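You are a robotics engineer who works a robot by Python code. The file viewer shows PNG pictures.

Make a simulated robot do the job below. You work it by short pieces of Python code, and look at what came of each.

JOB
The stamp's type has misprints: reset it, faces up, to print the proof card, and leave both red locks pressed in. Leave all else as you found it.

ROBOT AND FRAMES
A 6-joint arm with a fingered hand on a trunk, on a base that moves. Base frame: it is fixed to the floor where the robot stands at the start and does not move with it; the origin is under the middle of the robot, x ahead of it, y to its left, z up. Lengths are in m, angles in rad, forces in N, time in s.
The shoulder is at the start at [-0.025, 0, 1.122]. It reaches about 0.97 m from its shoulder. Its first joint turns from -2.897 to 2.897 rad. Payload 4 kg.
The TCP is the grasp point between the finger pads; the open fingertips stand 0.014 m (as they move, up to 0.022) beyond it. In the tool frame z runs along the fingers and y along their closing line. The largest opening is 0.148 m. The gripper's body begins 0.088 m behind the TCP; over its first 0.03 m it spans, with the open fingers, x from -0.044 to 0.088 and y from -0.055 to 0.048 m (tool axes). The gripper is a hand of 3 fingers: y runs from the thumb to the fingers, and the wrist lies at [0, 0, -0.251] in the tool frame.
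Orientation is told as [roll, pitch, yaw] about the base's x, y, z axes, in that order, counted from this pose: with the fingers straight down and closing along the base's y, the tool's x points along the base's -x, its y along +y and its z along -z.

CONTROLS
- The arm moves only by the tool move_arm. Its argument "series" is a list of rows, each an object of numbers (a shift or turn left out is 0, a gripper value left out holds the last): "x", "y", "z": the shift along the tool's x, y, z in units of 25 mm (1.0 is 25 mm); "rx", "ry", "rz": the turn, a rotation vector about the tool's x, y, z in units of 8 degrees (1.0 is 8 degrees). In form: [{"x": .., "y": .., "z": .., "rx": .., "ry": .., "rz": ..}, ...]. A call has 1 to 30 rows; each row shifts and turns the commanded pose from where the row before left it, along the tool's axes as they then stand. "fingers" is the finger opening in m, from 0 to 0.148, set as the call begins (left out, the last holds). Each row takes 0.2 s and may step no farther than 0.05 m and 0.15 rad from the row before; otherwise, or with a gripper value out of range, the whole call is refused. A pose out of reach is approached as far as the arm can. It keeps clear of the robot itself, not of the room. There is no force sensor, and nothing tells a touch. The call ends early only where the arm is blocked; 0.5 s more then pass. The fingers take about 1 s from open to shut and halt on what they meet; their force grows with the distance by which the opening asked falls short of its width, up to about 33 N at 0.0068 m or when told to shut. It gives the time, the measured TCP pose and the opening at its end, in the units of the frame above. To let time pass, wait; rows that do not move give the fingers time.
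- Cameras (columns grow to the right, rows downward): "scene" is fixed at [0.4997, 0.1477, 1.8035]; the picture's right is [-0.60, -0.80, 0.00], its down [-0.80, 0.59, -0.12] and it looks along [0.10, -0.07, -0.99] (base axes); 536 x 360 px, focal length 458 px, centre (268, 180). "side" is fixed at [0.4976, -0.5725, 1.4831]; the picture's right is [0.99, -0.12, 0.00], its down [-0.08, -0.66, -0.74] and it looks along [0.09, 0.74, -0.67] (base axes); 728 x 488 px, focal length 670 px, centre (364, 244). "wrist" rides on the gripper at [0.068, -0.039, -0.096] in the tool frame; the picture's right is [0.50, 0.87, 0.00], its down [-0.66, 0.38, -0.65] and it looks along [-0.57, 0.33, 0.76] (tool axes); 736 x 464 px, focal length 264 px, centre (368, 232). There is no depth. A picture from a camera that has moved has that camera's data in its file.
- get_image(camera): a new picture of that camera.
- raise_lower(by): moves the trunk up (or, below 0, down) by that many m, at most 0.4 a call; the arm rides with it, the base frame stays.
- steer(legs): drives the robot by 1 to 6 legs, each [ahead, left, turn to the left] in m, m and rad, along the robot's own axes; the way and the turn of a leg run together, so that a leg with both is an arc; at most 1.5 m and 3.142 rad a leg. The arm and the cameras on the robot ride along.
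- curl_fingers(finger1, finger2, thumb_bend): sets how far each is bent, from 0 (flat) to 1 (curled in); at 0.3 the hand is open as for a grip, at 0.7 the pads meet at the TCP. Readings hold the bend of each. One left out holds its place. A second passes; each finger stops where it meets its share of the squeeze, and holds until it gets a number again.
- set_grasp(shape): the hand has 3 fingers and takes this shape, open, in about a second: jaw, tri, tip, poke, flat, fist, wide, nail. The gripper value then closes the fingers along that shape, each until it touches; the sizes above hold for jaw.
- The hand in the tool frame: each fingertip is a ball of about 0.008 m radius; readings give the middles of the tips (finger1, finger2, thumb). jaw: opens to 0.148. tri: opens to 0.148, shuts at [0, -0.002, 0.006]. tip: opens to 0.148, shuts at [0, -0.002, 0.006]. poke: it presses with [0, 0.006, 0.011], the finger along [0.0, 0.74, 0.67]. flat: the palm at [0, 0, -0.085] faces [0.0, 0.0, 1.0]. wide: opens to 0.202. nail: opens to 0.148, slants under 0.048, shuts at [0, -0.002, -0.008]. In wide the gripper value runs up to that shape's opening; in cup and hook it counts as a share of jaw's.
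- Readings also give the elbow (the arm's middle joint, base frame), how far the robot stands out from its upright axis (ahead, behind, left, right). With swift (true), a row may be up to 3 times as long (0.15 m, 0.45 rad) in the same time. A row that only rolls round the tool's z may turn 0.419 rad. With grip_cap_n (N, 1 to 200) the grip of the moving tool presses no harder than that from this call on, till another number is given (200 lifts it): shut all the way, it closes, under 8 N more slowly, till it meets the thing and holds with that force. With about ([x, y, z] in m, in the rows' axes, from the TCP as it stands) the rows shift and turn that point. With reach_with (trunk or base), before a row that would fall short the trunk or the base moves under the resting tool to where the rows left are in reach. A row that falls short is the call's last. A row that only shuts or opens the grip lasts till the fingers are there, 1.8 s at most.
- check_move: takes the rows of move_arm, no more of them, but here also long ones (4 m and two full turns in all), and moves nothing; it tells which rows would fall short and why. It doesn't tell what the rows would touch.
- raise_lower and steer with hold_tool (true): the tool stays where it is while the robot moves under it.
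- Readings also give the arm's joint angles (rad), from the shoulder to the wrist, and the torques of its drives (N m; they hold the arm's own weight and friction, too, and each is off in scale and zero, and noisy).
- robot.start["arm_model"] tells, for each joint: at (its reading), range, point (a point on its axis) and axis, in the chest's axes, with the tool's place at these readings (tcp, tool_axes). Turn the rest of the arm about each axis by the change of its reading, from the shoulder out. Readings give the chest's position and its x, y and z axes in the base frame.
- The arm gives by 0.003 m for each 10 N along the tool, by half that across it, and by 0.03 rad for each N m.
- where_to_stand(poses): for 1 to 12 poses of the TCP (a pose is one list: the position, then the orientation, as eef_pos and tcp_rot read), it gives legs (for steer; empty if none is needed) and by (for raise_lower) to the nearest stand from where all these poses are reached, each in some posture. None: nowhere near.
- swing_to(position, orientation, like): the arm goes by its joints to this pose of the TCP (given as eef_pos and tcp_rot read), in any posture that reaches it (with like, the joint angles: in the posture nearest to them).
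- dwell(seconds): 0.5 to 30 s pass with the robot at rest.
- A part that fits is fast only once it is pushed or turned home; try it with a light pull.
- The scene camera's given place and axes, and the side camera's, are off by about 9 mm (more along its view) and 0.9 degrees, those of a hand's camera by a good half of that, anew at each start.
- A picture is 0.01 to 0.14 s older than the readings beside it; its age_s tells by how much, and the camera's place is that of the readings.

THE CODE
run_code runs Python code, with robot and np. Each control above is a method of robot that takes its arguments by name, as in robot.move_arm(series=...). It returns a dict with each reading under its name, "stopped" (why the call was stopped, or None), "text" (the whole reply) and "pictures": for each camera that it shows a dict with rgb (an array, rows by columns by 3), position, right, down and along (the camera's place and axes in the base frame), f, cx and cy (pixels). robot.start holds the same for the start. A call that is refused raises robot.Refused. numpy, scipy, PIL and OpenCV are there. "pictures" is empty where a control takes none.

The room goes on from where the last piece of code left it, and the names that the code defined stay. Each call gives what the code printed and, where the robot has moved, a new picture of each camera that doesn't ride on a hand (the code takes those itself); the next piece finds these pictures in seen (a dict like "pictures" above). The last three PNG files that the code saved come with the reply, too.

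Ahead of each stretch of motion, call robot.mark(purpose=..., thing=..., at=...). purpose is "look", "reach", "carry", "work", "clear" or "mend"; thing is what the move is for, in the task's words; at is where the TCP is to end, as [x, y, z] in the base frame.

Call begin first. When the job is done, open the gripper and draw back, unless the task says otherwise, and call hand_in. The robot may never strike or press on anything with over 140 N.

Request:
begin()

```text
The code runs in /workdir/runs/start0.
time_s: 0.0
eef_pos: [0.3447, -0.2233, 0.9749]
tcp_rot: [0.001, 0.0, 0.0]
gripper_width: 0.1481
shape: jaw
bend: [0.3, 0.3, 0.3]
fingertips: [[0.0709, 0.0406, 0.0066], [-0.0717, 0.0404, 0.0058], [-0.0006, -0.0816, 0.0053]]
joint angles: [0.564, 0.26, 0.0, 2.03, 0.108, 0.74, -2.21]
joint torques: [1.42, -13.51, -0.47, -5.39, -0.05, -0.22, 0.04]
elbow: [0.1349, -0.0689, 1.4568]
trunk travel left (down, up): [-0.272, 0.045]
robot x, y, heading: [-0.0032, -0.0079, 0.002]
stands out: [0.428, 0.28, 0.364, 0.314]
chest position: [-0.0551, 0.0002, 1.1261]
chest axes: [[0.9908, 0.0, -0.1355], [0.0, 1.0, 0.0], [0.1355, 0.0, 0.9908]]
at 0 s; pictures: scene, side
```

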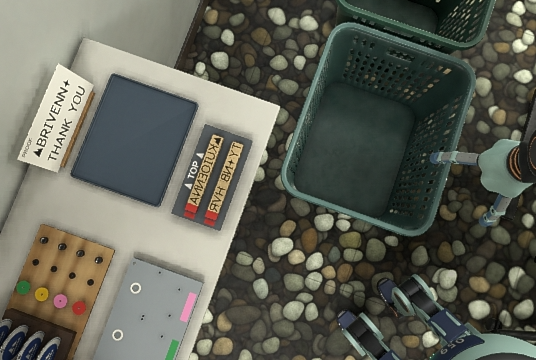

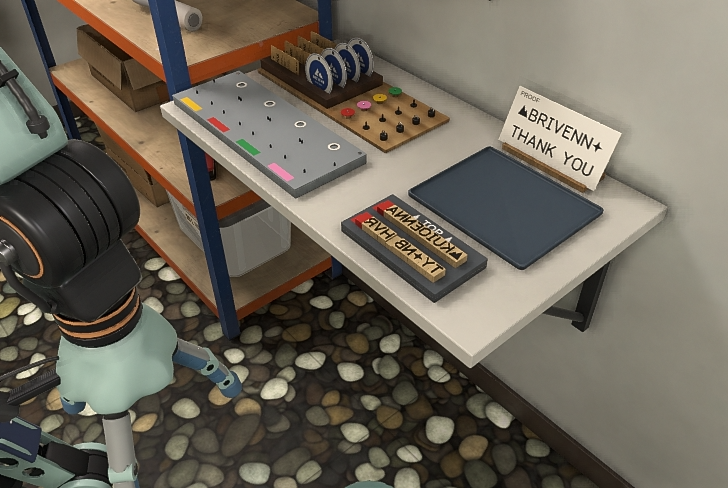

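```python
from PIL import Image
import json
print({k:v for k,v in robot.start.items() if k not in('pictures',)})
P=robot.start['pictures']
for k,v in P.items():
    print(k,{a:b for a,b in v.items() if a!='rgb'})
def crop(p,box,s,name):
    im=Image.fromarray(p['rgb']).crop(box); im=im.resize((im.width*s,im.height*s),Image.LANCZOS); im.save(name)
crop(P['scene'],(150,110,270,240),8,'a.png')
crop(P['side'],(330,180,500,310),7,'b.png')
w=robot.get_image(camera='wrist')
print(w.keys())
Image.fromarray(w['pictures']['wrist']['rgb']).save('c.png')
```

```text
{'stopped': None, 'text': 'time_s: 0.0\neef_pos: [0.3447, -0.2233, 0.9749]\ntcp_rot: [0.001, 0.0, 0.0]\ngripper_width: 0.1481\nshape: jaw\nbend: [0.3, 0.3, 0.3]\nfingertips: [[0.0709, 0.0406, 0.0066], [-0.0717, 0.0404, 0.0058], [-0.0006, -0.0816, 0.0053]]\njoint angles: [0.564, 0.26, 0.0, 2.03, 0.108, 0.74, -2.21]\njoint torques: [1.42, -13.51, -0.47, -5.39, -0.05, -0.22, 0.04]\nelbow: [0.1349, -0.0689, 1.4568]\ntrunk travel left (down, up): [-0.272, 0.045]\nrobot x, y, heading: [-0.0032, -0.0079, 0.002]\nstands out: [0.428, 0.28, 0.364, 0.314]\nchest position: [-0.0551, 0.0002, 1.1261]\nchest axes: [[0.9908, 0.0, -0.1355], [0.0, 1.0, 0.0], [0.1355, 0.0, 0.9908]]', 'time_s': 0.0, 'eef_pos': [0.3447, -0.2233, 0.9749], 'tcp_rot': [0.001, 0.0, 0.0], 'gripper_width': 0.1481, 'shape': 'jaw', 'bend': [0.3, 0.3, 0.3], 'fingertips': [[0.0709, 0.0406, 0.0066], [-0.0717, 0.0404, 0.0058], [-0.0006, -0.0816, 0.0053]], 'joint angles': [0.564, 0.26, 0.0, 2.03, 0.108, 0.74, -2.21], 'joint torques': [1.42, -13.51, -0.47, -5.39, -0.05, -0.22, 0.04], 'elbow': [0.1349, -0.0689, 1.4568], 'trunk travel left (down, up)': [-0.272, 0.045], 'robot x, y, heading': [-0.0032, -0.0079, 0.002], 'stands out': [0.428, 0.28, 0.364, 0.314], 'chest position':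 [-0.0551, 0.0002, 1.1261], 'chest axes': [[0.9908, 0.0, -0.1355], [0.0, 1.0, 0.0], [0.1355, 0.0, 0.9908]], 'arm_model': {'at': [0.56339, 0.25953, 0.0, 2.03034, 0.10751, 0.73967, -2.20959], 'range': [[-2.86234, 2.86234], [-1.46608, 2.05949], [0.0, 0.0], [0.03491, 2.56563], [-2.86234, 2.86234], [-2.00713, 2.00713], [-3.00197, 3.00197]], 'point': [[0.03, 0.0, -0.1675], [0.03, 0.0, 0.0], [0.0544, -0.0154, 0.1086], [0.1423, -0.0709, 0.3521], [0.2338, -0.1288, 0.3079], [0.3833, -0.2232, 0.1531], [0.3928, -0.2232, 0.0837]], 'axis': [[0.0, 0.0, -1.0], [0.5341, 0.8454, 0.0], [0.0, 0.0, 0.0], [0.5341, 0.8454, 0.0], [0.6362, -0.4019, -0.6586], [0.5908, 0.8028, 0.0808], [0.1355, 0.0, -0.9908]], 'slides': [False, False, False, False, False, False, False], 'tcp': [0.4173, -0.2232, -0.0953], 'tool_axes': [[-0.9908, 0.0, -0.1355], [0.0, 1.0, 0.0], [0.1355, 0.0, -0.9908]]}}
scene {'position': array([0.4997, 0.1477, 1.8035]), 'right': array([-0.5985, -0.8011,  0.    ]), 'down': array([-0.7952,  0.5941, -0.1211]), 'along': array([ 0.097 , -0.0725, -0.9926]), 'f': 457.9, 'cx': 268.0, 'cy': 180.0, 'age_s': 0.07}
wrist {'position': array([ 0.2775, -0.2614,  1.0715]), 'right': array([-4.993e-01,  8.664e-01, -1.000e-04]), 'down': array([0.6557, 0.3779, 0.6536]), 'along': array([ 0.5663,  0.3263, -0.7568]), 'f': 263.8, 'cx': 368.0, 'cy': 232.0, 'age_s': 0.044}
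side {'position': array([ 0.4976, -0.5725,  1.4831]), 'right': array([ 0.9926, -0.121 ,  0.    ]), 'down': array([-0.0808, -0.6623, -0.7449]), 'along': array([ 0.0902,  0.7394, -0.6672]), 'f': 670.4, 'cx': 364.0, 'cy': 244.0, 'age_s': 0.106}
dict_keys(['stopped', 'text', 'taken', 'pictures'])
at 0 s; pictures: a.png, b.png, c.png
```

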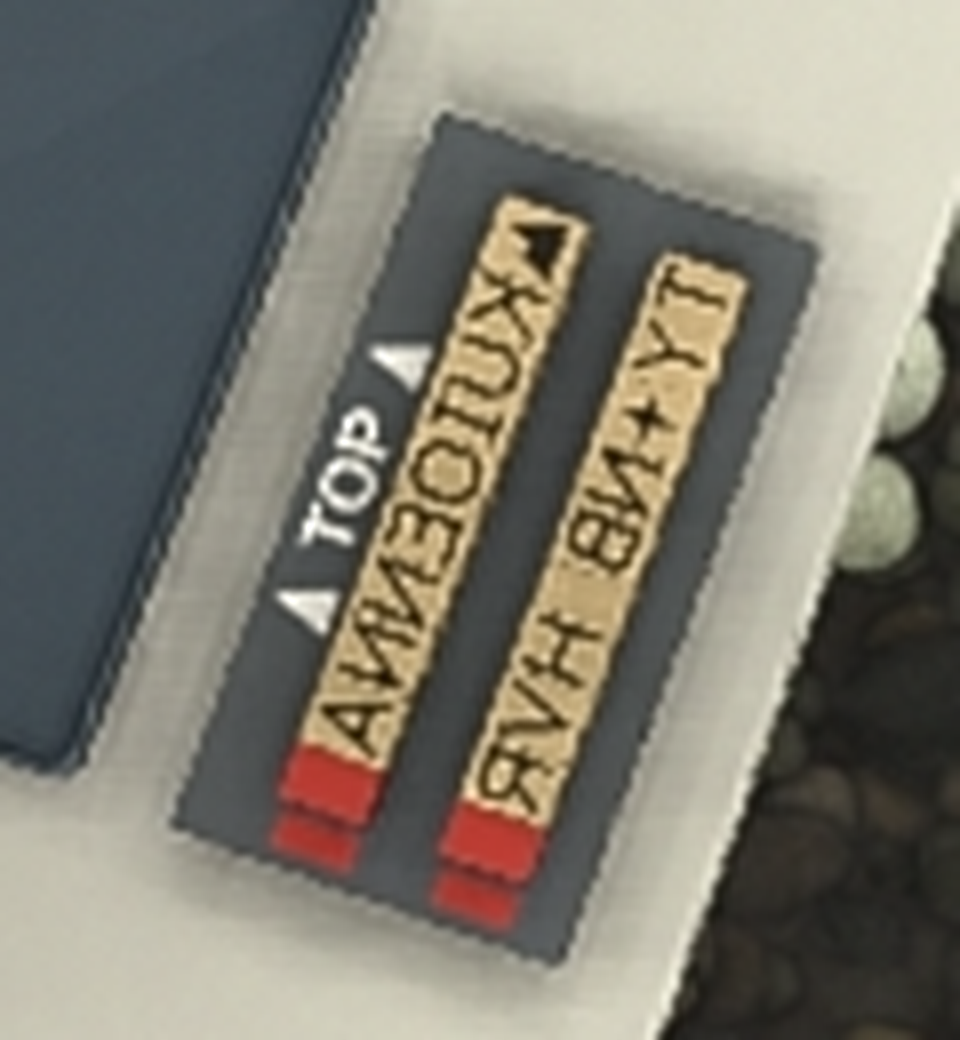

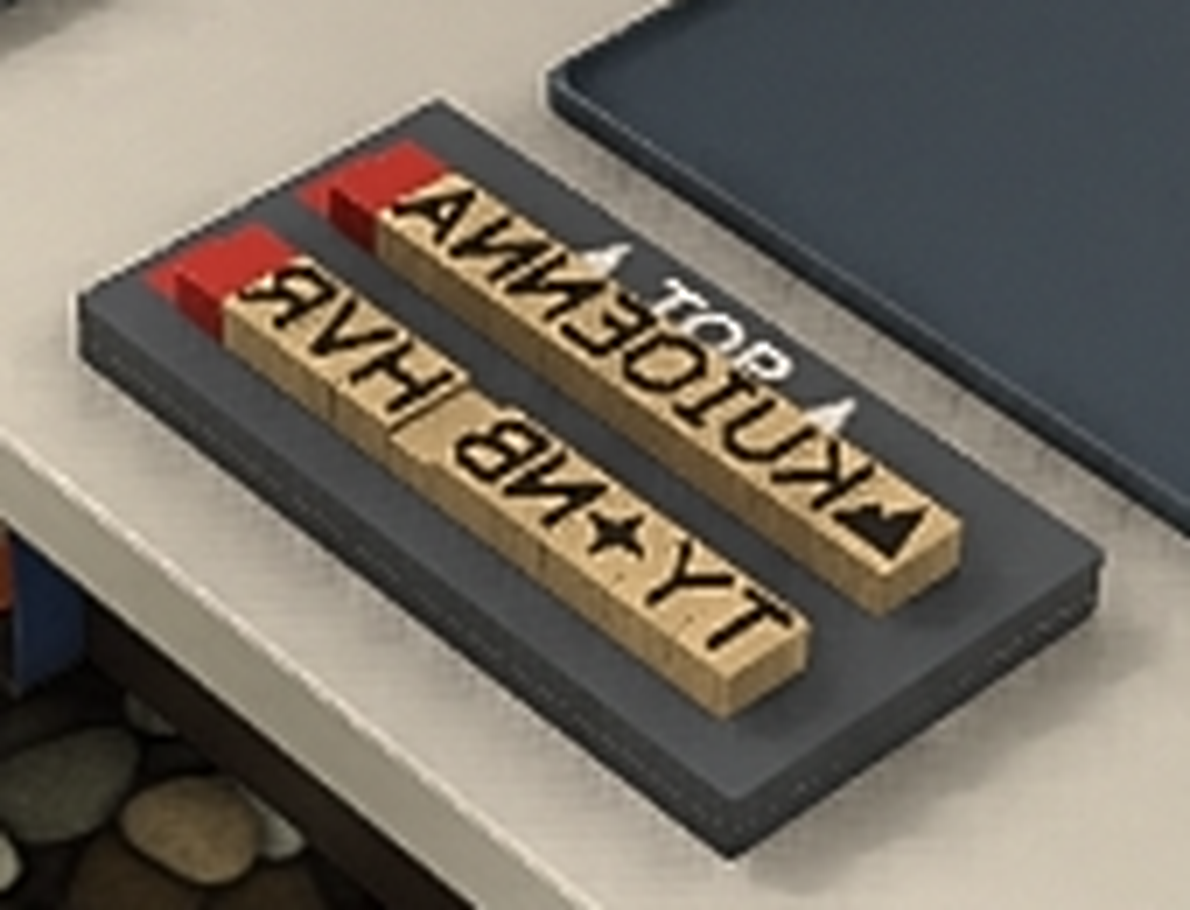

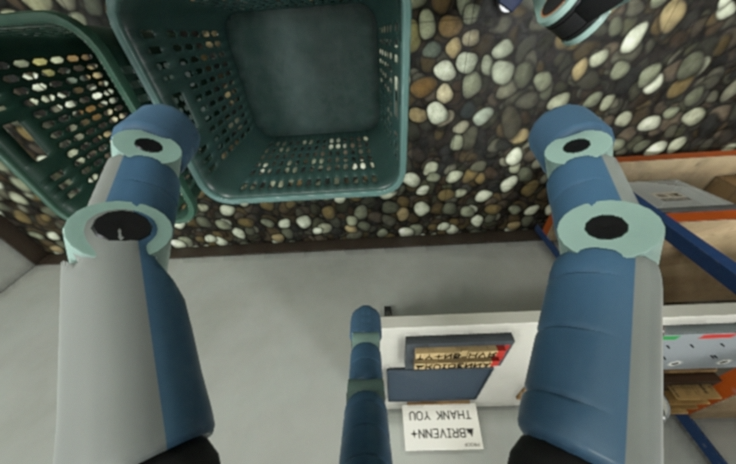

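```python
import cv2
from scipy.spatial.transform import Rotation as Rot
from scipy.optimize import least_squares
np.set_printoptions(precision=4,suppress=True,linewidth=160)
def ray(p,u,v):
    d=np.array(p['along'])+np.array(p['right'])*(u-p['cx'])/p['f']+np.array(p['down'])*(v-p['cy'])/p['f']
    return np.array(p['position']),d/np.linalg.norm(d)
def tri(obs):
    A=np.zeros((3,3));b=np.zeros(3);rs=[]
    for p,u,v in obs:
        o,d=ray(p,u,v);M=np.eye(3)-np.outer(d,d);A+=M;b+=M@o;rs.append((o,M))
    x=np.linalg.solve(A,b);return x,[np.linalg.norm(M@(x-o)) for o,M in rs]
def onz(p,u,v,z):
    o,d=ray(p,u,v);return o+d*(z-o[2])/d[2]
def proj(p,X):
    X=np.atleast_2d(X)-np.array(p['position']);z=X@np.array(p['along'])
    return np.c_[p['cx']+p['f']*(X@np.array(p['right']))/z,p['cy']+p['f']*(X@np.array(p['down']))/z]
S=lambda x,y:(P['scene'],150+x/8,110+y/8)
D=lambda x,y:(P['side'],330+x/7,180+y/7)
pts={'base TL':(S(172,825),D(440,98)),'base TR':(S(443,113),D(1104,555)),'base BR':(S(820,247),D(730,803)),'base BL':(S(560,968),D(76,303)),
'r1 TR':(S(508,192),D(962,522)),'r1 BR':(S(590,220),D(880,575)),'r2 TR':(S(668,250),D(810,625)),'r2 BR':(S(750,278),D(725,678)),
'r1 TL':(S(300,745),D(448,170)),'r1 BL':(S(388,773),D(378,215)),'r2 TL':(S(462,800),D(300,255)),'r2 BL':(S(548,828),D(225,305)),
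'lock1 TL':(S(278,797),D(408,140)),'lock1 BL':(S(368,828),D(330,187)),'lock2 TL':(S(438,855),D(257,224)),'lock2 BL':(S(528,885),D(178,272)),
'flat1 BL':(S(348,875),D(298,195)),'flat2 BL':(S(508,932),D(147,278)),
'table corner':((P['scene'],280,106),(P['side'],472,358)),'table back':((P['scene'],83,38),(P['side'],667,208)),
}
for k,v in pts.items():
    x,e=tri(v);print(k,x,np.round(e,4))
crop(P['side'],(480,70,640,210),6,'a.png')
crop(P['side'],(335,190,415,250),14,'b.png')
crop(P['scene'],(0,30,300,260),4,'c.png')
```

```text
base TL [0.6565 0.2856 0.8141] [0.0068 0.0068]
base TR [0.7703 0.1128 0.8165] [0.0076 0.0076]
base BR [0.6784 0.0517 0.8164] [0.0073 0.0073]
base BL [0.5642 0.2243 0.8116] [0.0057 0.0057]
r1 TR [0.7383 0.1119 0.8301] [0.0075 0.0075]
r1 BR [0.7185 0.0986 0.8299] [0.0079 0.0079]
r2 TR [0.7004 0.0864 0.8292] [0.0068 0.0068]
r2 BR [0.6806 0.0732 0.8296] [0.0071 0.0071]
r1 TL [0.6516 0.2442 0.8257] [0.0067 0.0067]
r1 BL [0.6325 0.2297 0.826 ] [0.0057 0.0057]
r2 TL [0.6141 0.2181 0.8258] [0.0064 0.0064]
r2 BL [0.5952 0.2041 0.8249] [0.0057 0.0057]
lock1 TL [0.6441 0.2571 0.8249] [0.0065 0.0065]
lock1 BL [0.6237 0.2426 0.8245] [0.0059 0.0059]
lock2 TL [0.6063 0.2319 0.8242] [0.0063 0.0063]
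lock2 BL [0.5862 0.2173 0.8242] [0.0056 0.0056]
flat1 BL [0.6183 0.2555 0.8125] [0.0059 0.0059]
flat2 BL [0.5805 0.2298 0.8126] [0.0055 0.0055]
table corner [ 0.7093 -0.0473  0.7974] [0.0072 0.0072]
table back [1.1053 0.2199 0.7964] [0.0102 0.0102]
at 0 s; pictures: a.png, b.png, c.png
```

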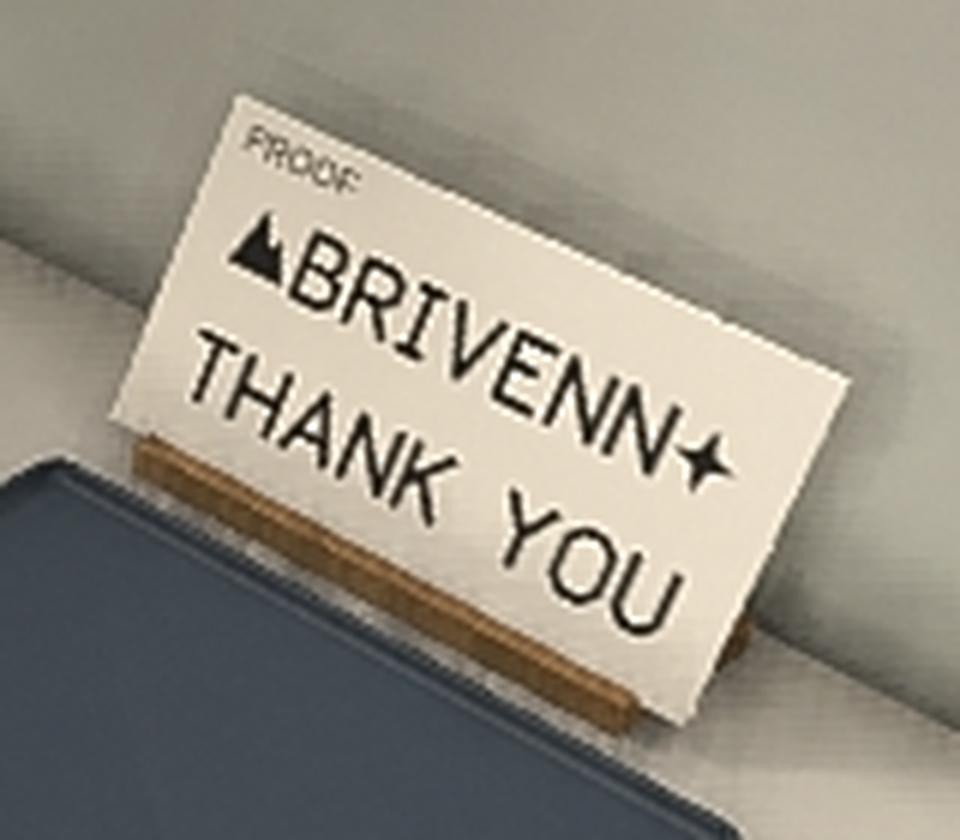

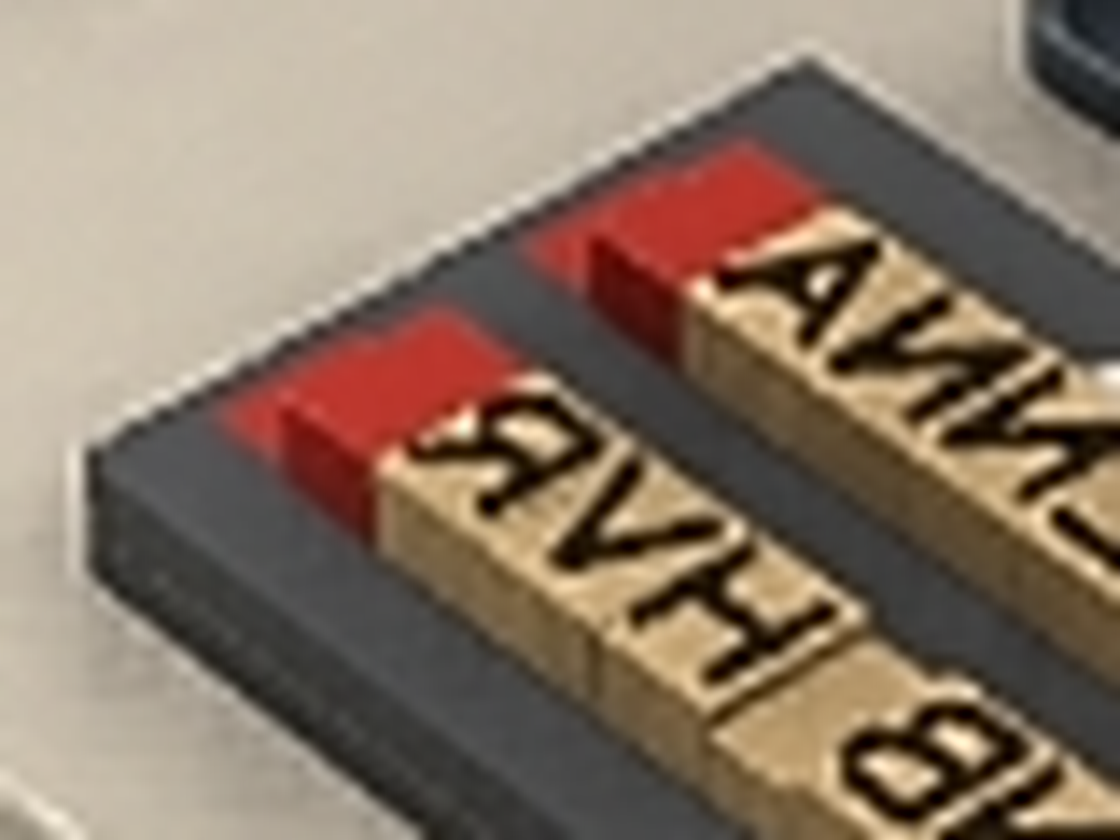

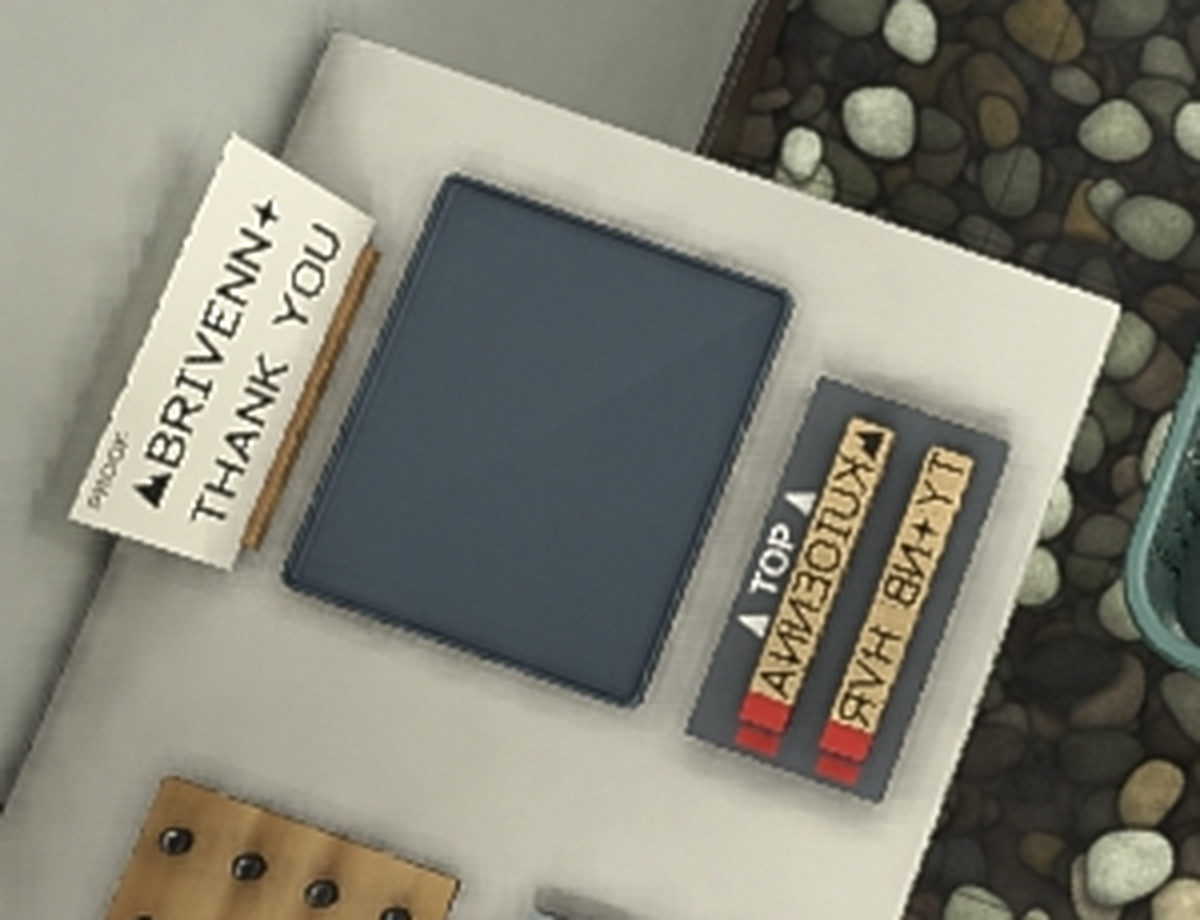

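```python
W0=w['pictures']['wrist']
for nm,a,b in [('basket FL',(288,190),(400,190)),('basket FR',(340,28),(215,197))]:
    print(nm,tri([(P['scene'],*a),(W0,*b)]))
for z in (0.3,0.4,0.5):
    print(z,[onz(P['scene'],u,v,z)[:2] for u,v in [(282,185),(335,25),(475,70),(430,235)]])
crop(P['scene'],(300,200,536,360),4,'a.png')
crop(P['side'],(0,100,300,488),3,'b.png')
print(tri([(P['scene'],437,158),(P['side'],232,388)]), 'finger1')
yaw=np.radians(-86.6)
poses=[[0.60,0.22,0.835,0,0,yaw],[0.73,0.10,0.835,0,0,yaw],[0.78,0.25,0.835,0,0,yaw],[0.73,0.30,0.835,0,0,yaw],[0.78,0.25,0.90,0,0,yaw]]
print(robot.where_to_stand(poses=poses)['text'])
```

```text
basket FL (array([0.5749, 0.0162, 0.4303]), [np.float64(0.0018145866009964004), np.float64(0.001814586600996356)])
basket FR (array([ 0.8962, -0.4416,  0.3913]), [np.float64(0.002396122094804894), np.float64(0.002396122094805048)])
0.3 [array([0.6056, 0.0108]), array([ 0.9399, -0.4698]), array([ 0.527 , -0.7532]), array([ 0.1858, -0.2771])]
0.4 [array([0.5986, 0.0199]), array([ 0.9106, -0.4287]), array([ 0.5251, -0.6933]), array([ 0.2067, -0.2488])]
0.5 [array([0.5915, 0.029 ]), array([ 0.8813, -0.3876]), array([ 0.5233, -0.6334]), array([ 0.2276, -0.2206])]
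(array([ 0.4245, -0.1876,  0.9702]), [np.float64(0.0028615845759033436), np.float64(0.002861584575903392)]) finger1
legs: [[0.3, 0.15, 0.0]]
by: 0.0
at 0 s; pictures: scene, side, a.png, b.png
```

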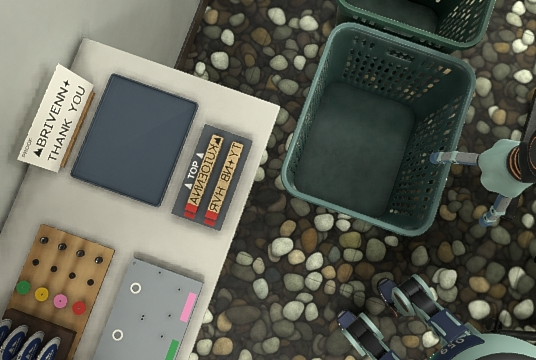

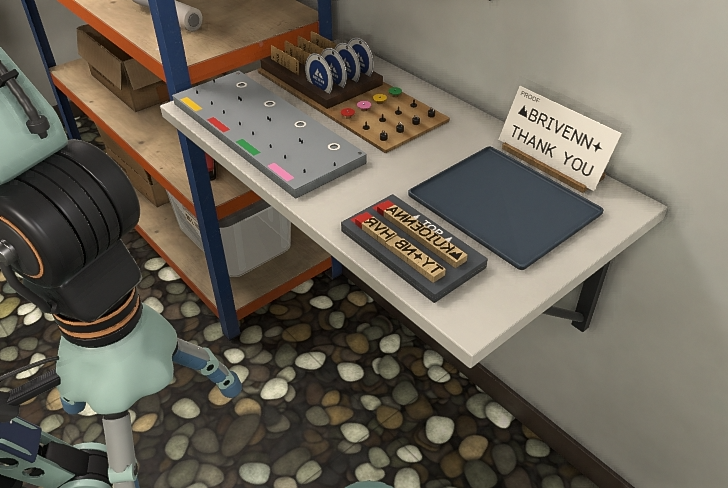

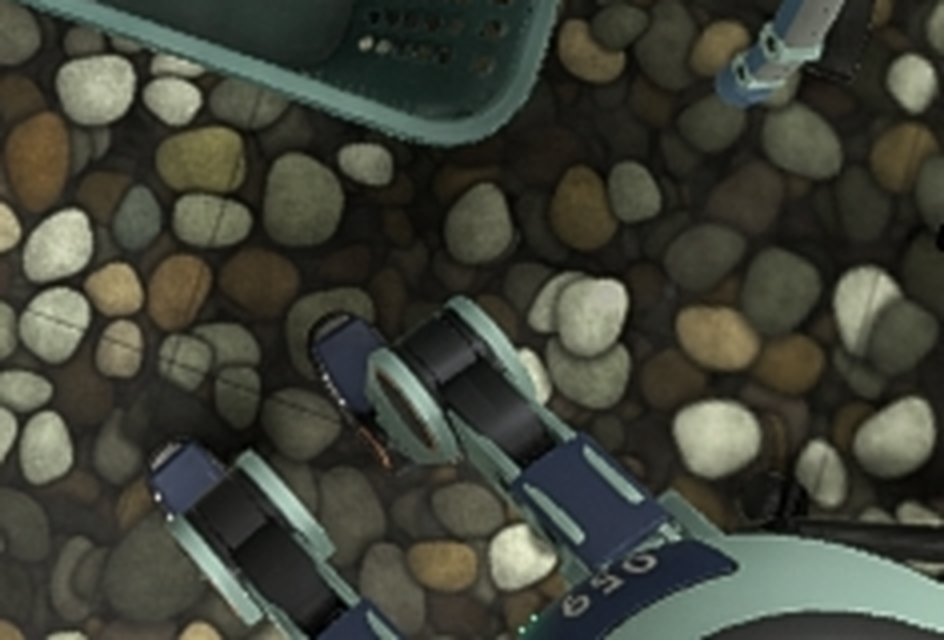

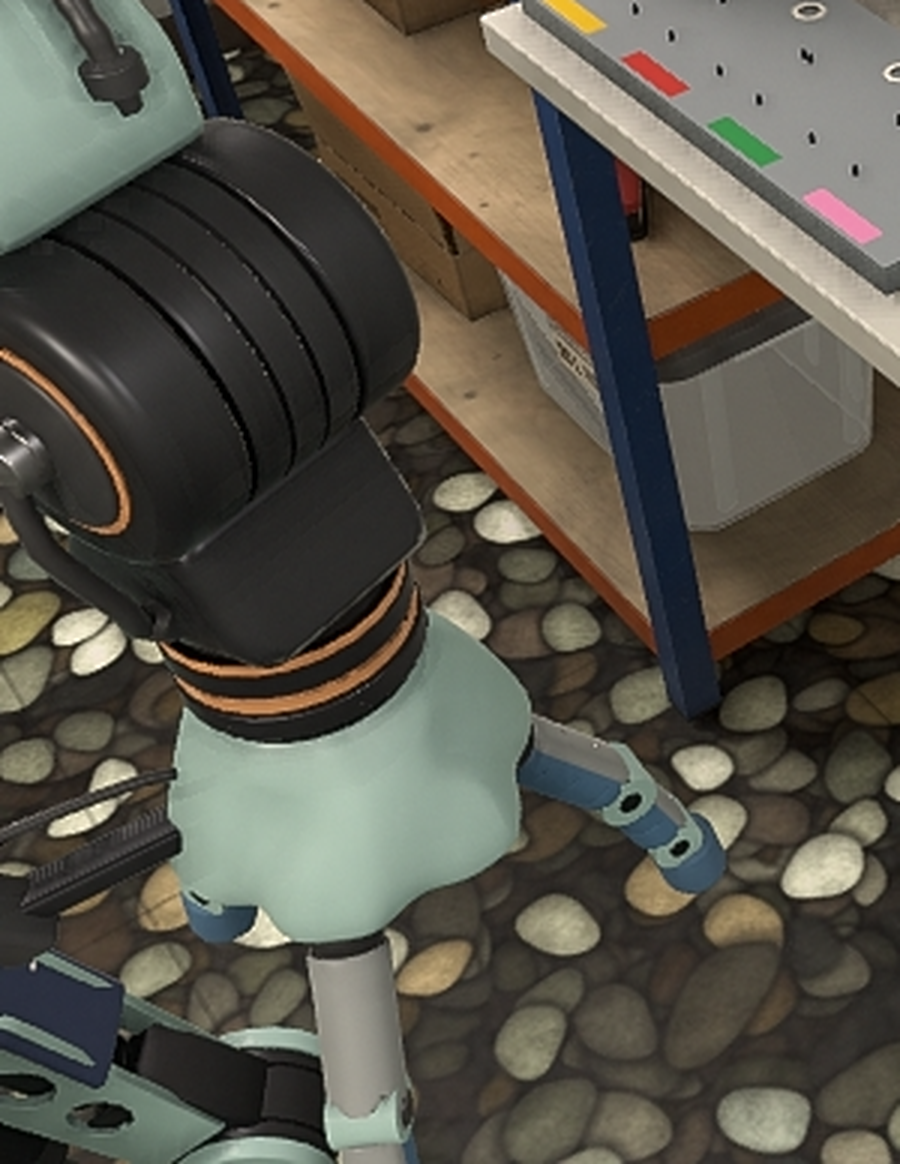

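```python
R0=np.diag([-1.,1,-1])
def Rof(r): return Rot.from_euler('xyz',r['tcp_rot']).as_matrix()@R0
LOG=[]
def snap(name=None):
    p=robot.get_image(camera='wrist')['pictures']['wrist']
    LOG.append(dict(pic=p,r={k:v for k,v in last.items() if k not in('pictures','text')}))
    if name: Image.fromarray(p['rgb']).resize((1472,928),Image.LANCZOS).save(name)
    return p
last=robot.start
LOG.append(dict(pic=W0,r={k:v for k,v in last.items() if k not in('pictures','text')}))
robot.mark(purpose='reach',thing='the stamp',at=[0.63,0.125,0.975])
last=robot.steer(legs=[[0.25,0.06,0.58]])
print(last['text'])
p=snap('a.png');print({k:v for k,v in p.items() if k!='rgb'})
```

```text
time_s: 2.3
eef_pos: [0.6297, 0.1255, 0.9769]
tcp_rot: [0.0, 0.0, 0.575]
gripper_width: 0.1481
shape: jaw
bend: [0.3, 0.3, 0.3]
fingertips: [[0.0709, 0.0406, 0.0066], [-0.0717, 0.0404, 0.0058], [-0.0006, -0.0816, 0.0053]]
joint angles: [0.564, 0.26, 0.0, 2.03, 0.108, 0.74, -2.21]
joint torques: [1.48, -13.18, -0.4, -5.3, -0.11, -0.21, 0.05]
elbow: [0.3662, 0.1378, 1.4568]
trunk travel left (down, up): [-0.272, 0.045]
robot x, y, heading: [0.2159, 0.1244, 0.571]
stands out: [0.428, 0.28, 0.364, 0.314]
chest position: [0.1727, 0.0966, 1.1264]
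chest axes: [[0.8315, 0.5386, -0.1358], [-0.5437, 0.8393, 0.0], [0.1139, 0.0738, 0.9907]]
{'position': array([0.5946, 0.0573, 1.0719]), 'right': array([-0.8901,  0.4556, -0.0007]), 'down': array([0.3442, 0.6735, 0.6542]), 'along': array([ 0.2986,  0.5822, -0.7563]), 'f': 263.8, 'cx': 368.0, 'cy': 232.0, 'age_s': 0.04}
at 2 s; pictures: scene, side, a.png
```

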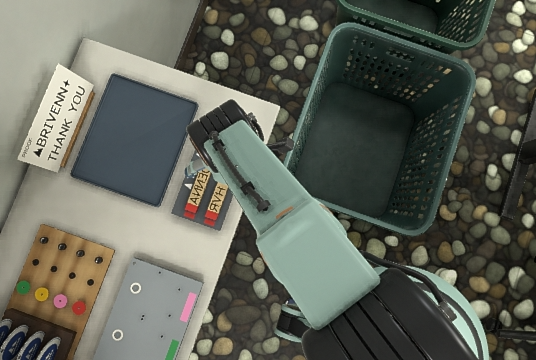

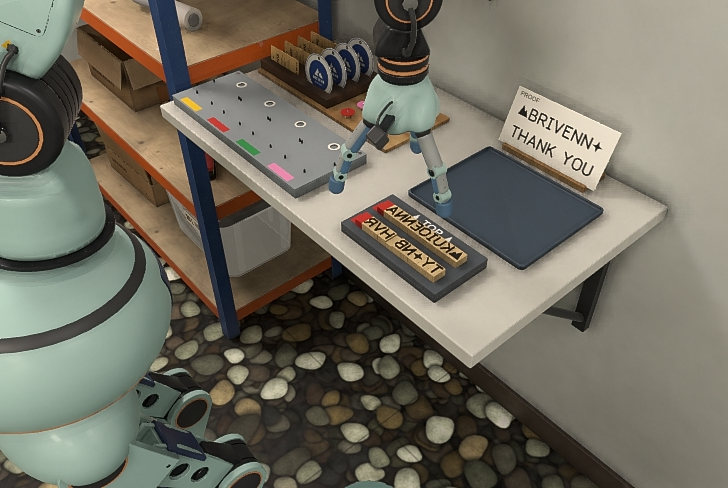

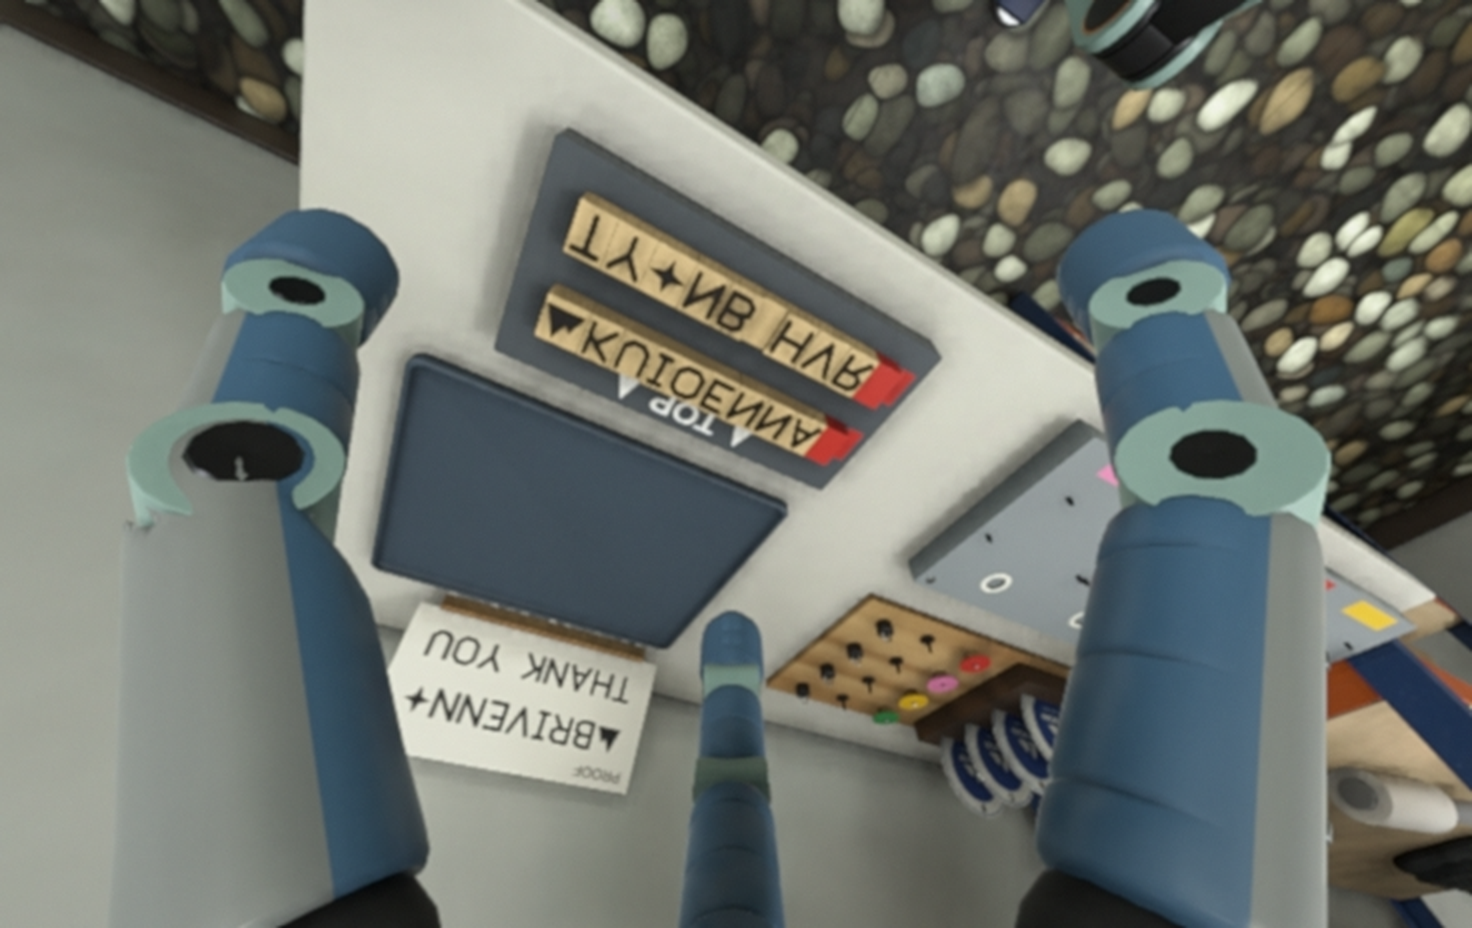

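```python
def tipsW(r): return np.array(r['eef_pos'])+np.array(r['fingertips'])@Rof(r).T
def sphere_outline(p,c,rad):
    o=np.array(p['position']);d=c-o;L=np.linalg.norm(d);d/=L
    a=np.cross(d,[0.3,0.2,1]);a/=np.linalg.norm(a);b=np.cross(d,a);t=np.linspace(0,2*np.pi,40)
    return proj(p,c+rad*(np.outer(np.cos(t),a)+np.outer(np.sin(t),b)))
def view(p,box,s,name,lines=(),dots=(),grid=0,gain=None):
    im=np.array(Image.fromarray(p['rgb']).crop(box).resize(((box[2]-box[0])*s,(box[3]-box[1])*s),Image.BICUBIC))
    if gain: im=(255*(im/255.)**gain).astype(np.uint8)
    f=lambda q:((np.array(q)-np.array(box[:2]))*s)
    for l in lines: cv2.polylines(im,[np.round(f(l)*16).astype(np.int32)],False,(0,255,0),1,cv2.LINE_AA,4)
    for d in dots: cv2.circle(im,tuple(int(x) for x in np.round(f(d))),2,(255,0,255),-1)
    if name: Image.fromarray(im).save(name)
    return im
T=tipsW(last)
view(p,(80,80,660,400),3,'a.png',lines=[sphere_outline(p,t,0.008) for t in T])
view(seen['side'],(315,90,475,230),7,'b.png',lines=[sphere_outline(seen['side'],t,0.008) for t in T])
view(p,(240,55,480,255),6,'c.png')
for L in LOG:
    R=Rof(L['r']);q=L['pic'];print(R.T@(q['position']-np.array(L['r']['eef_pos'])),R.T@q['right'],R.T@q['down'],R.T@q['along'])
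```

```text
[ 0.0672 -0.038  -0.0966] [0.4993 0.8664 0.001 ] [-0.6557  0.3786 -0.6532] [-0.5663  0.3255  0.7571]
[ 0.0665 -0.0381 -0.095 ] [0.4992 0.8664 0.0007] [-0.6551  0.378  -0.6542] [-0.5672  0.3262  0.7563]
at 2 s; pictures: a.png, b.png, c.png
```

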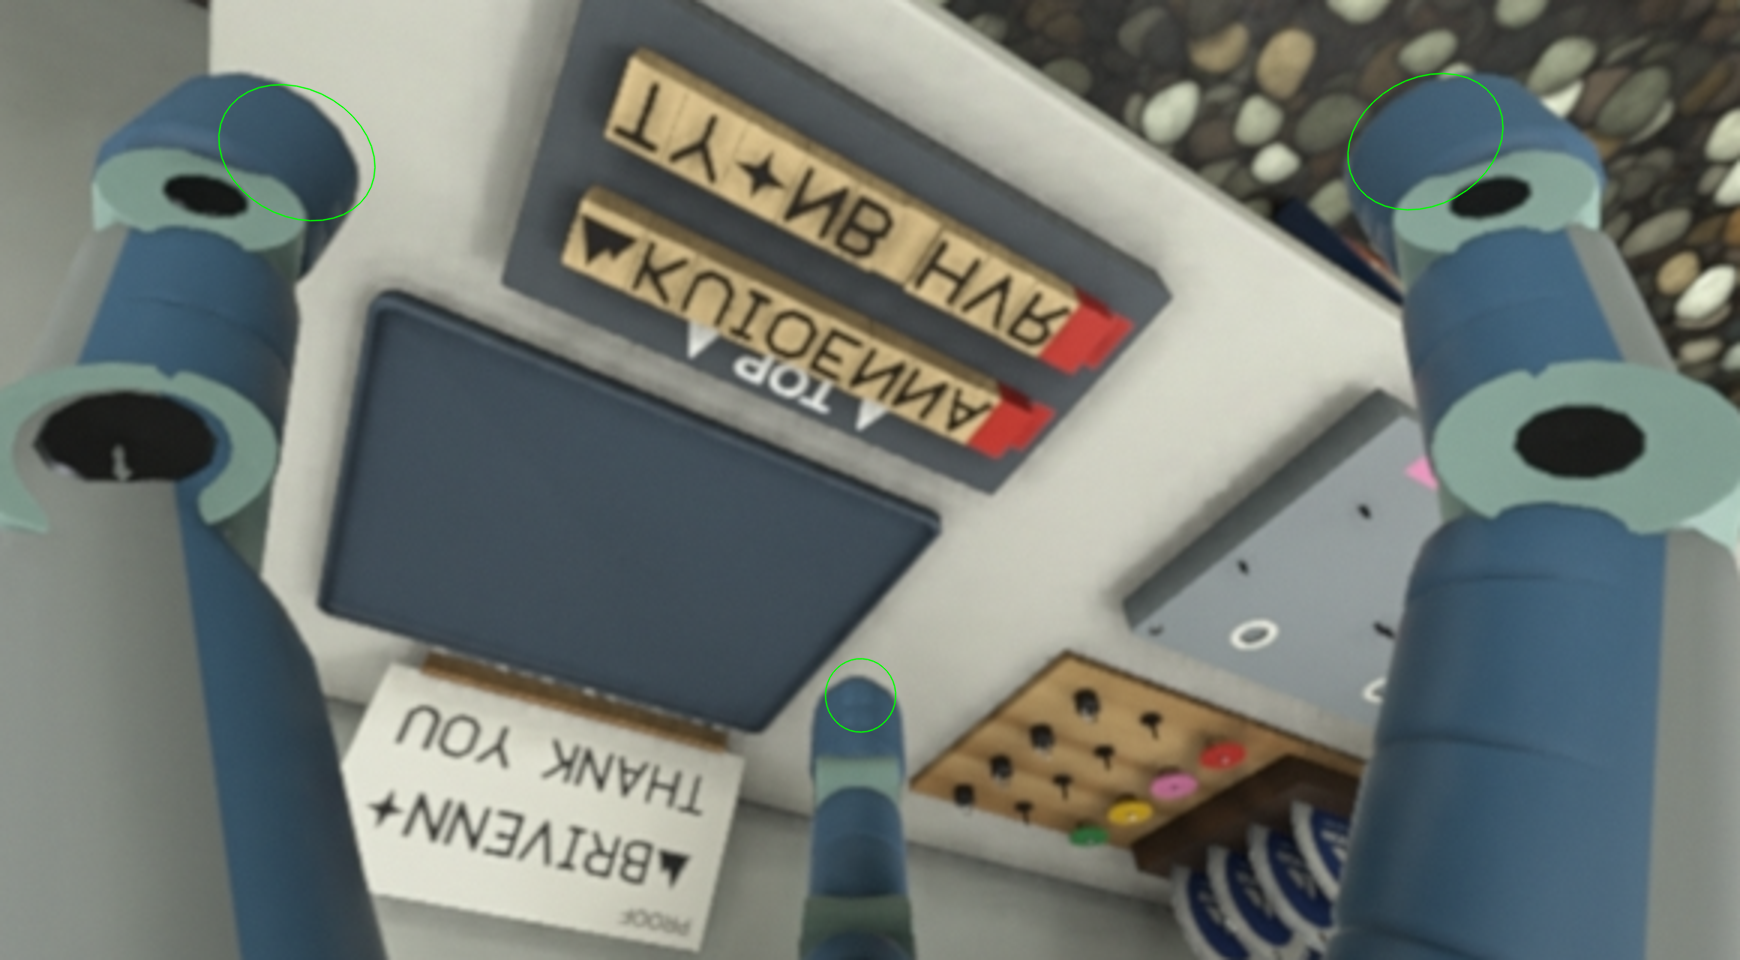

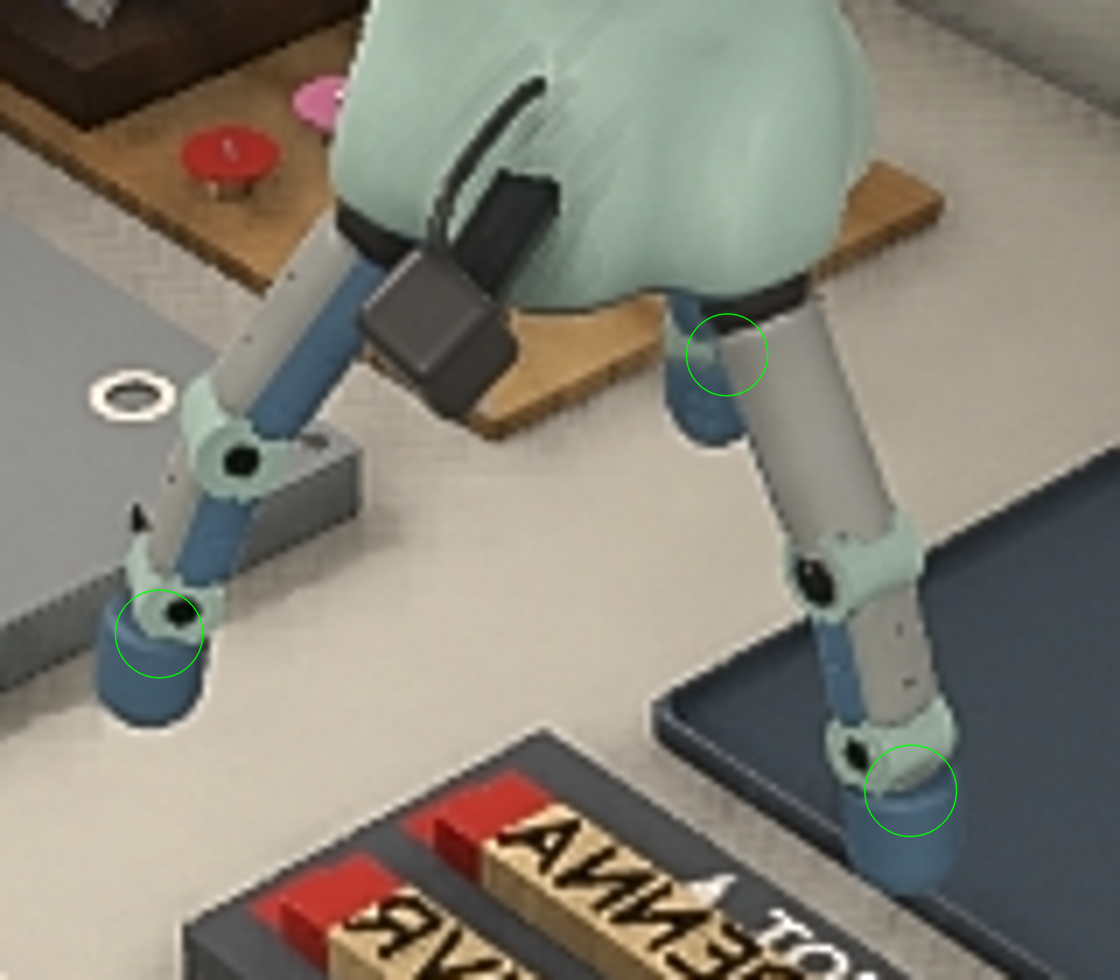

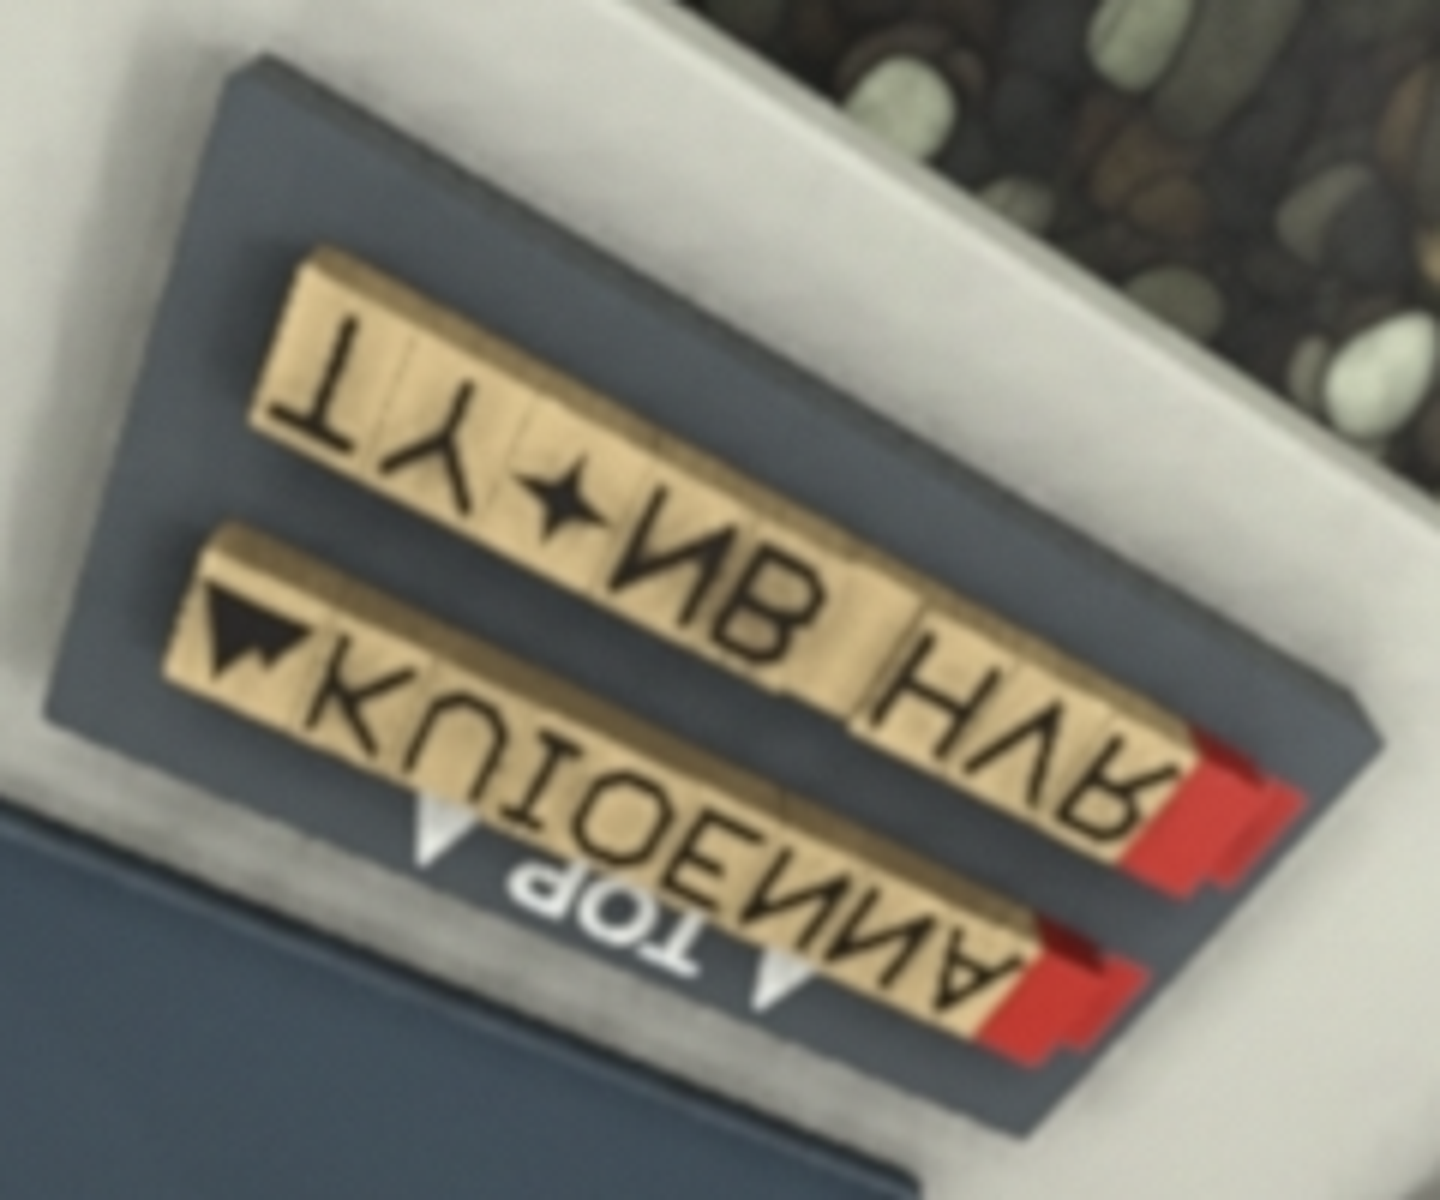

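```python
import sys,time
ct=np.array([np.sqrt(3)/2,-0.5,0]);pt=np.array([0.5,np.sqrt(3)/2,0]);zt=np.array([0,0,1.])
# nominal camera in the tool frame
ang=np.arctan2(0.6537,0.7568)
CAMp=np.array([0.0675,-0.039,-0.096])
CAMR=np.c_[pt,-np.cos(ang)*ct-np.sin(ang)*zt,-np.sin(ang)*ct+np.cos(ang)*zt]
def toolpose(p):
    M=np.c_[p['right'],p['down'],p['along']];U,_,Vt=np.linalg.svd(M);R=U@Vt@CAMR.T
    return np.array(p['position'])-R@CAMp,R
for L in LOG: 
    x,R=toolpose(L['pic']);print(x,Rot.from_matrix(R@R0).as_euler('xyz'),L['r']['eef_pos'],L['r']['tcp_rot'])
C=lambda x,y:(240+x/6,55+y/6)
for k,(x,y,z) in dict(r2BR=(305,262,.828),r2TR=(247,425,.828),r1BR=(205,548,.828),r1TR=(162,678,.828),r2BL=(1200,748,.828),r2TL=(1118,862,.828),r1BL=(1045,935,.828),r1TL=(975,1037,.828),l1TL=(1037,1070,.828),l2TL=(1183,902,.828)).items():
    print(k,onz(p,*C(x,y),z))
Z=np.array([0,0,1.])
def frame(th): return np.array([-np.sin(th),np.cos(th),0]),np.array([np.cos(th),np.sin(th),0])
def Rpinch(th,al):
    el,en=frame(th)
    return np.c_[el*np.cos(al)-Z*np.sin(al),en,-Z*np.cos(al)-el*np.sin(al)]@np.c_[ct,pt,zt].T
def rows_from(poses):
    rows=[]
    for (x0,Ra),(x1,Rb) in zip(poses[:-1],poses[1:]):
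        d=Ra.T@(x1-x0)/0.025;rv=Rot.from_matrix(Ra.T@Rb).as_rotvec()/np.radians(8)
        rows.append(dict(zip(('x','y','z','rx','ry','rz'),[float(round(v,5)) for v in (*d,*rv)])))
    return rows
def line(x0,Ra,x1,Rb,n,ease=True):
    rv=Rot.from_matrix(Ra.T@Rb).as_rotvec();out=[]
    t=np.arange(1,n+1)/n
    if ease: t=0.7*t+0.3*(0.5-0.5*np.cos(np.pi*t))
    return [(x0+(x1-x0)*s,Ra@Rot.from_rotvec(rv*s).as_matrix()) for s in t]
x0,Ra=toolpose(p)
TH=np.radians(33.4);AL=np.radians(10)
Rg=Rpinch(TH,AL)
x1=np.array([0.635,0.243,0.875])-Rg@(0.013*ct+0.012*zt)
ps=[(x0,Ra)]+line(x0,Ra,x1,Rg,17)
rows=rows_from(ps);print(x1,max(np.linalg.norm([r['rx'],r['ry'],r['rz']]) for r in rows)*np.radians(8))
print(robot.check_move(series=rows)['text'])
```

```text
[ 0.345  -0.2225  0.9755] [-0.0001  0.     -0.0008] [0.3447, -0.2233, 0.9749] [0.001, 0.0, 0.0]
[0.6302 0.1267 0.976 ] [-0.0002 -0.001   0.5741] [0.6297, 0.1255, 0.9769] [0.0, 0.0, 0.575]
r2BR [0.681  0.0817 0.828 ]
r2TR [0.703  0.0959 0.828 ]
r1BR [0.7214 0.108  0.828 ]
r1TR [0.7428 0.1225 0.828 ]
r2BL [0.5911 0.215  0.828 ]
r2TL [0.6115 0.2311 0.828 ]
r1BL [0.6293 0.2406 0.828 ]
r1TL [0.6508 0.2581 0.828 ]
l1TL [0.6429 0.272  0.828 ]
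l2TL [0.6036 0.2452 0.828 ]
[0.6409 0.2341 0.8891] 0.14390461061643303
every row is in reach
fingertips at the last pose, as now bent (base frame): [[0.678, 0.305, 0.875], [0.685, 0.165, 0.897], [0.559, 0.227, 0.875]]
at 2 s; pictures: scene, side
```

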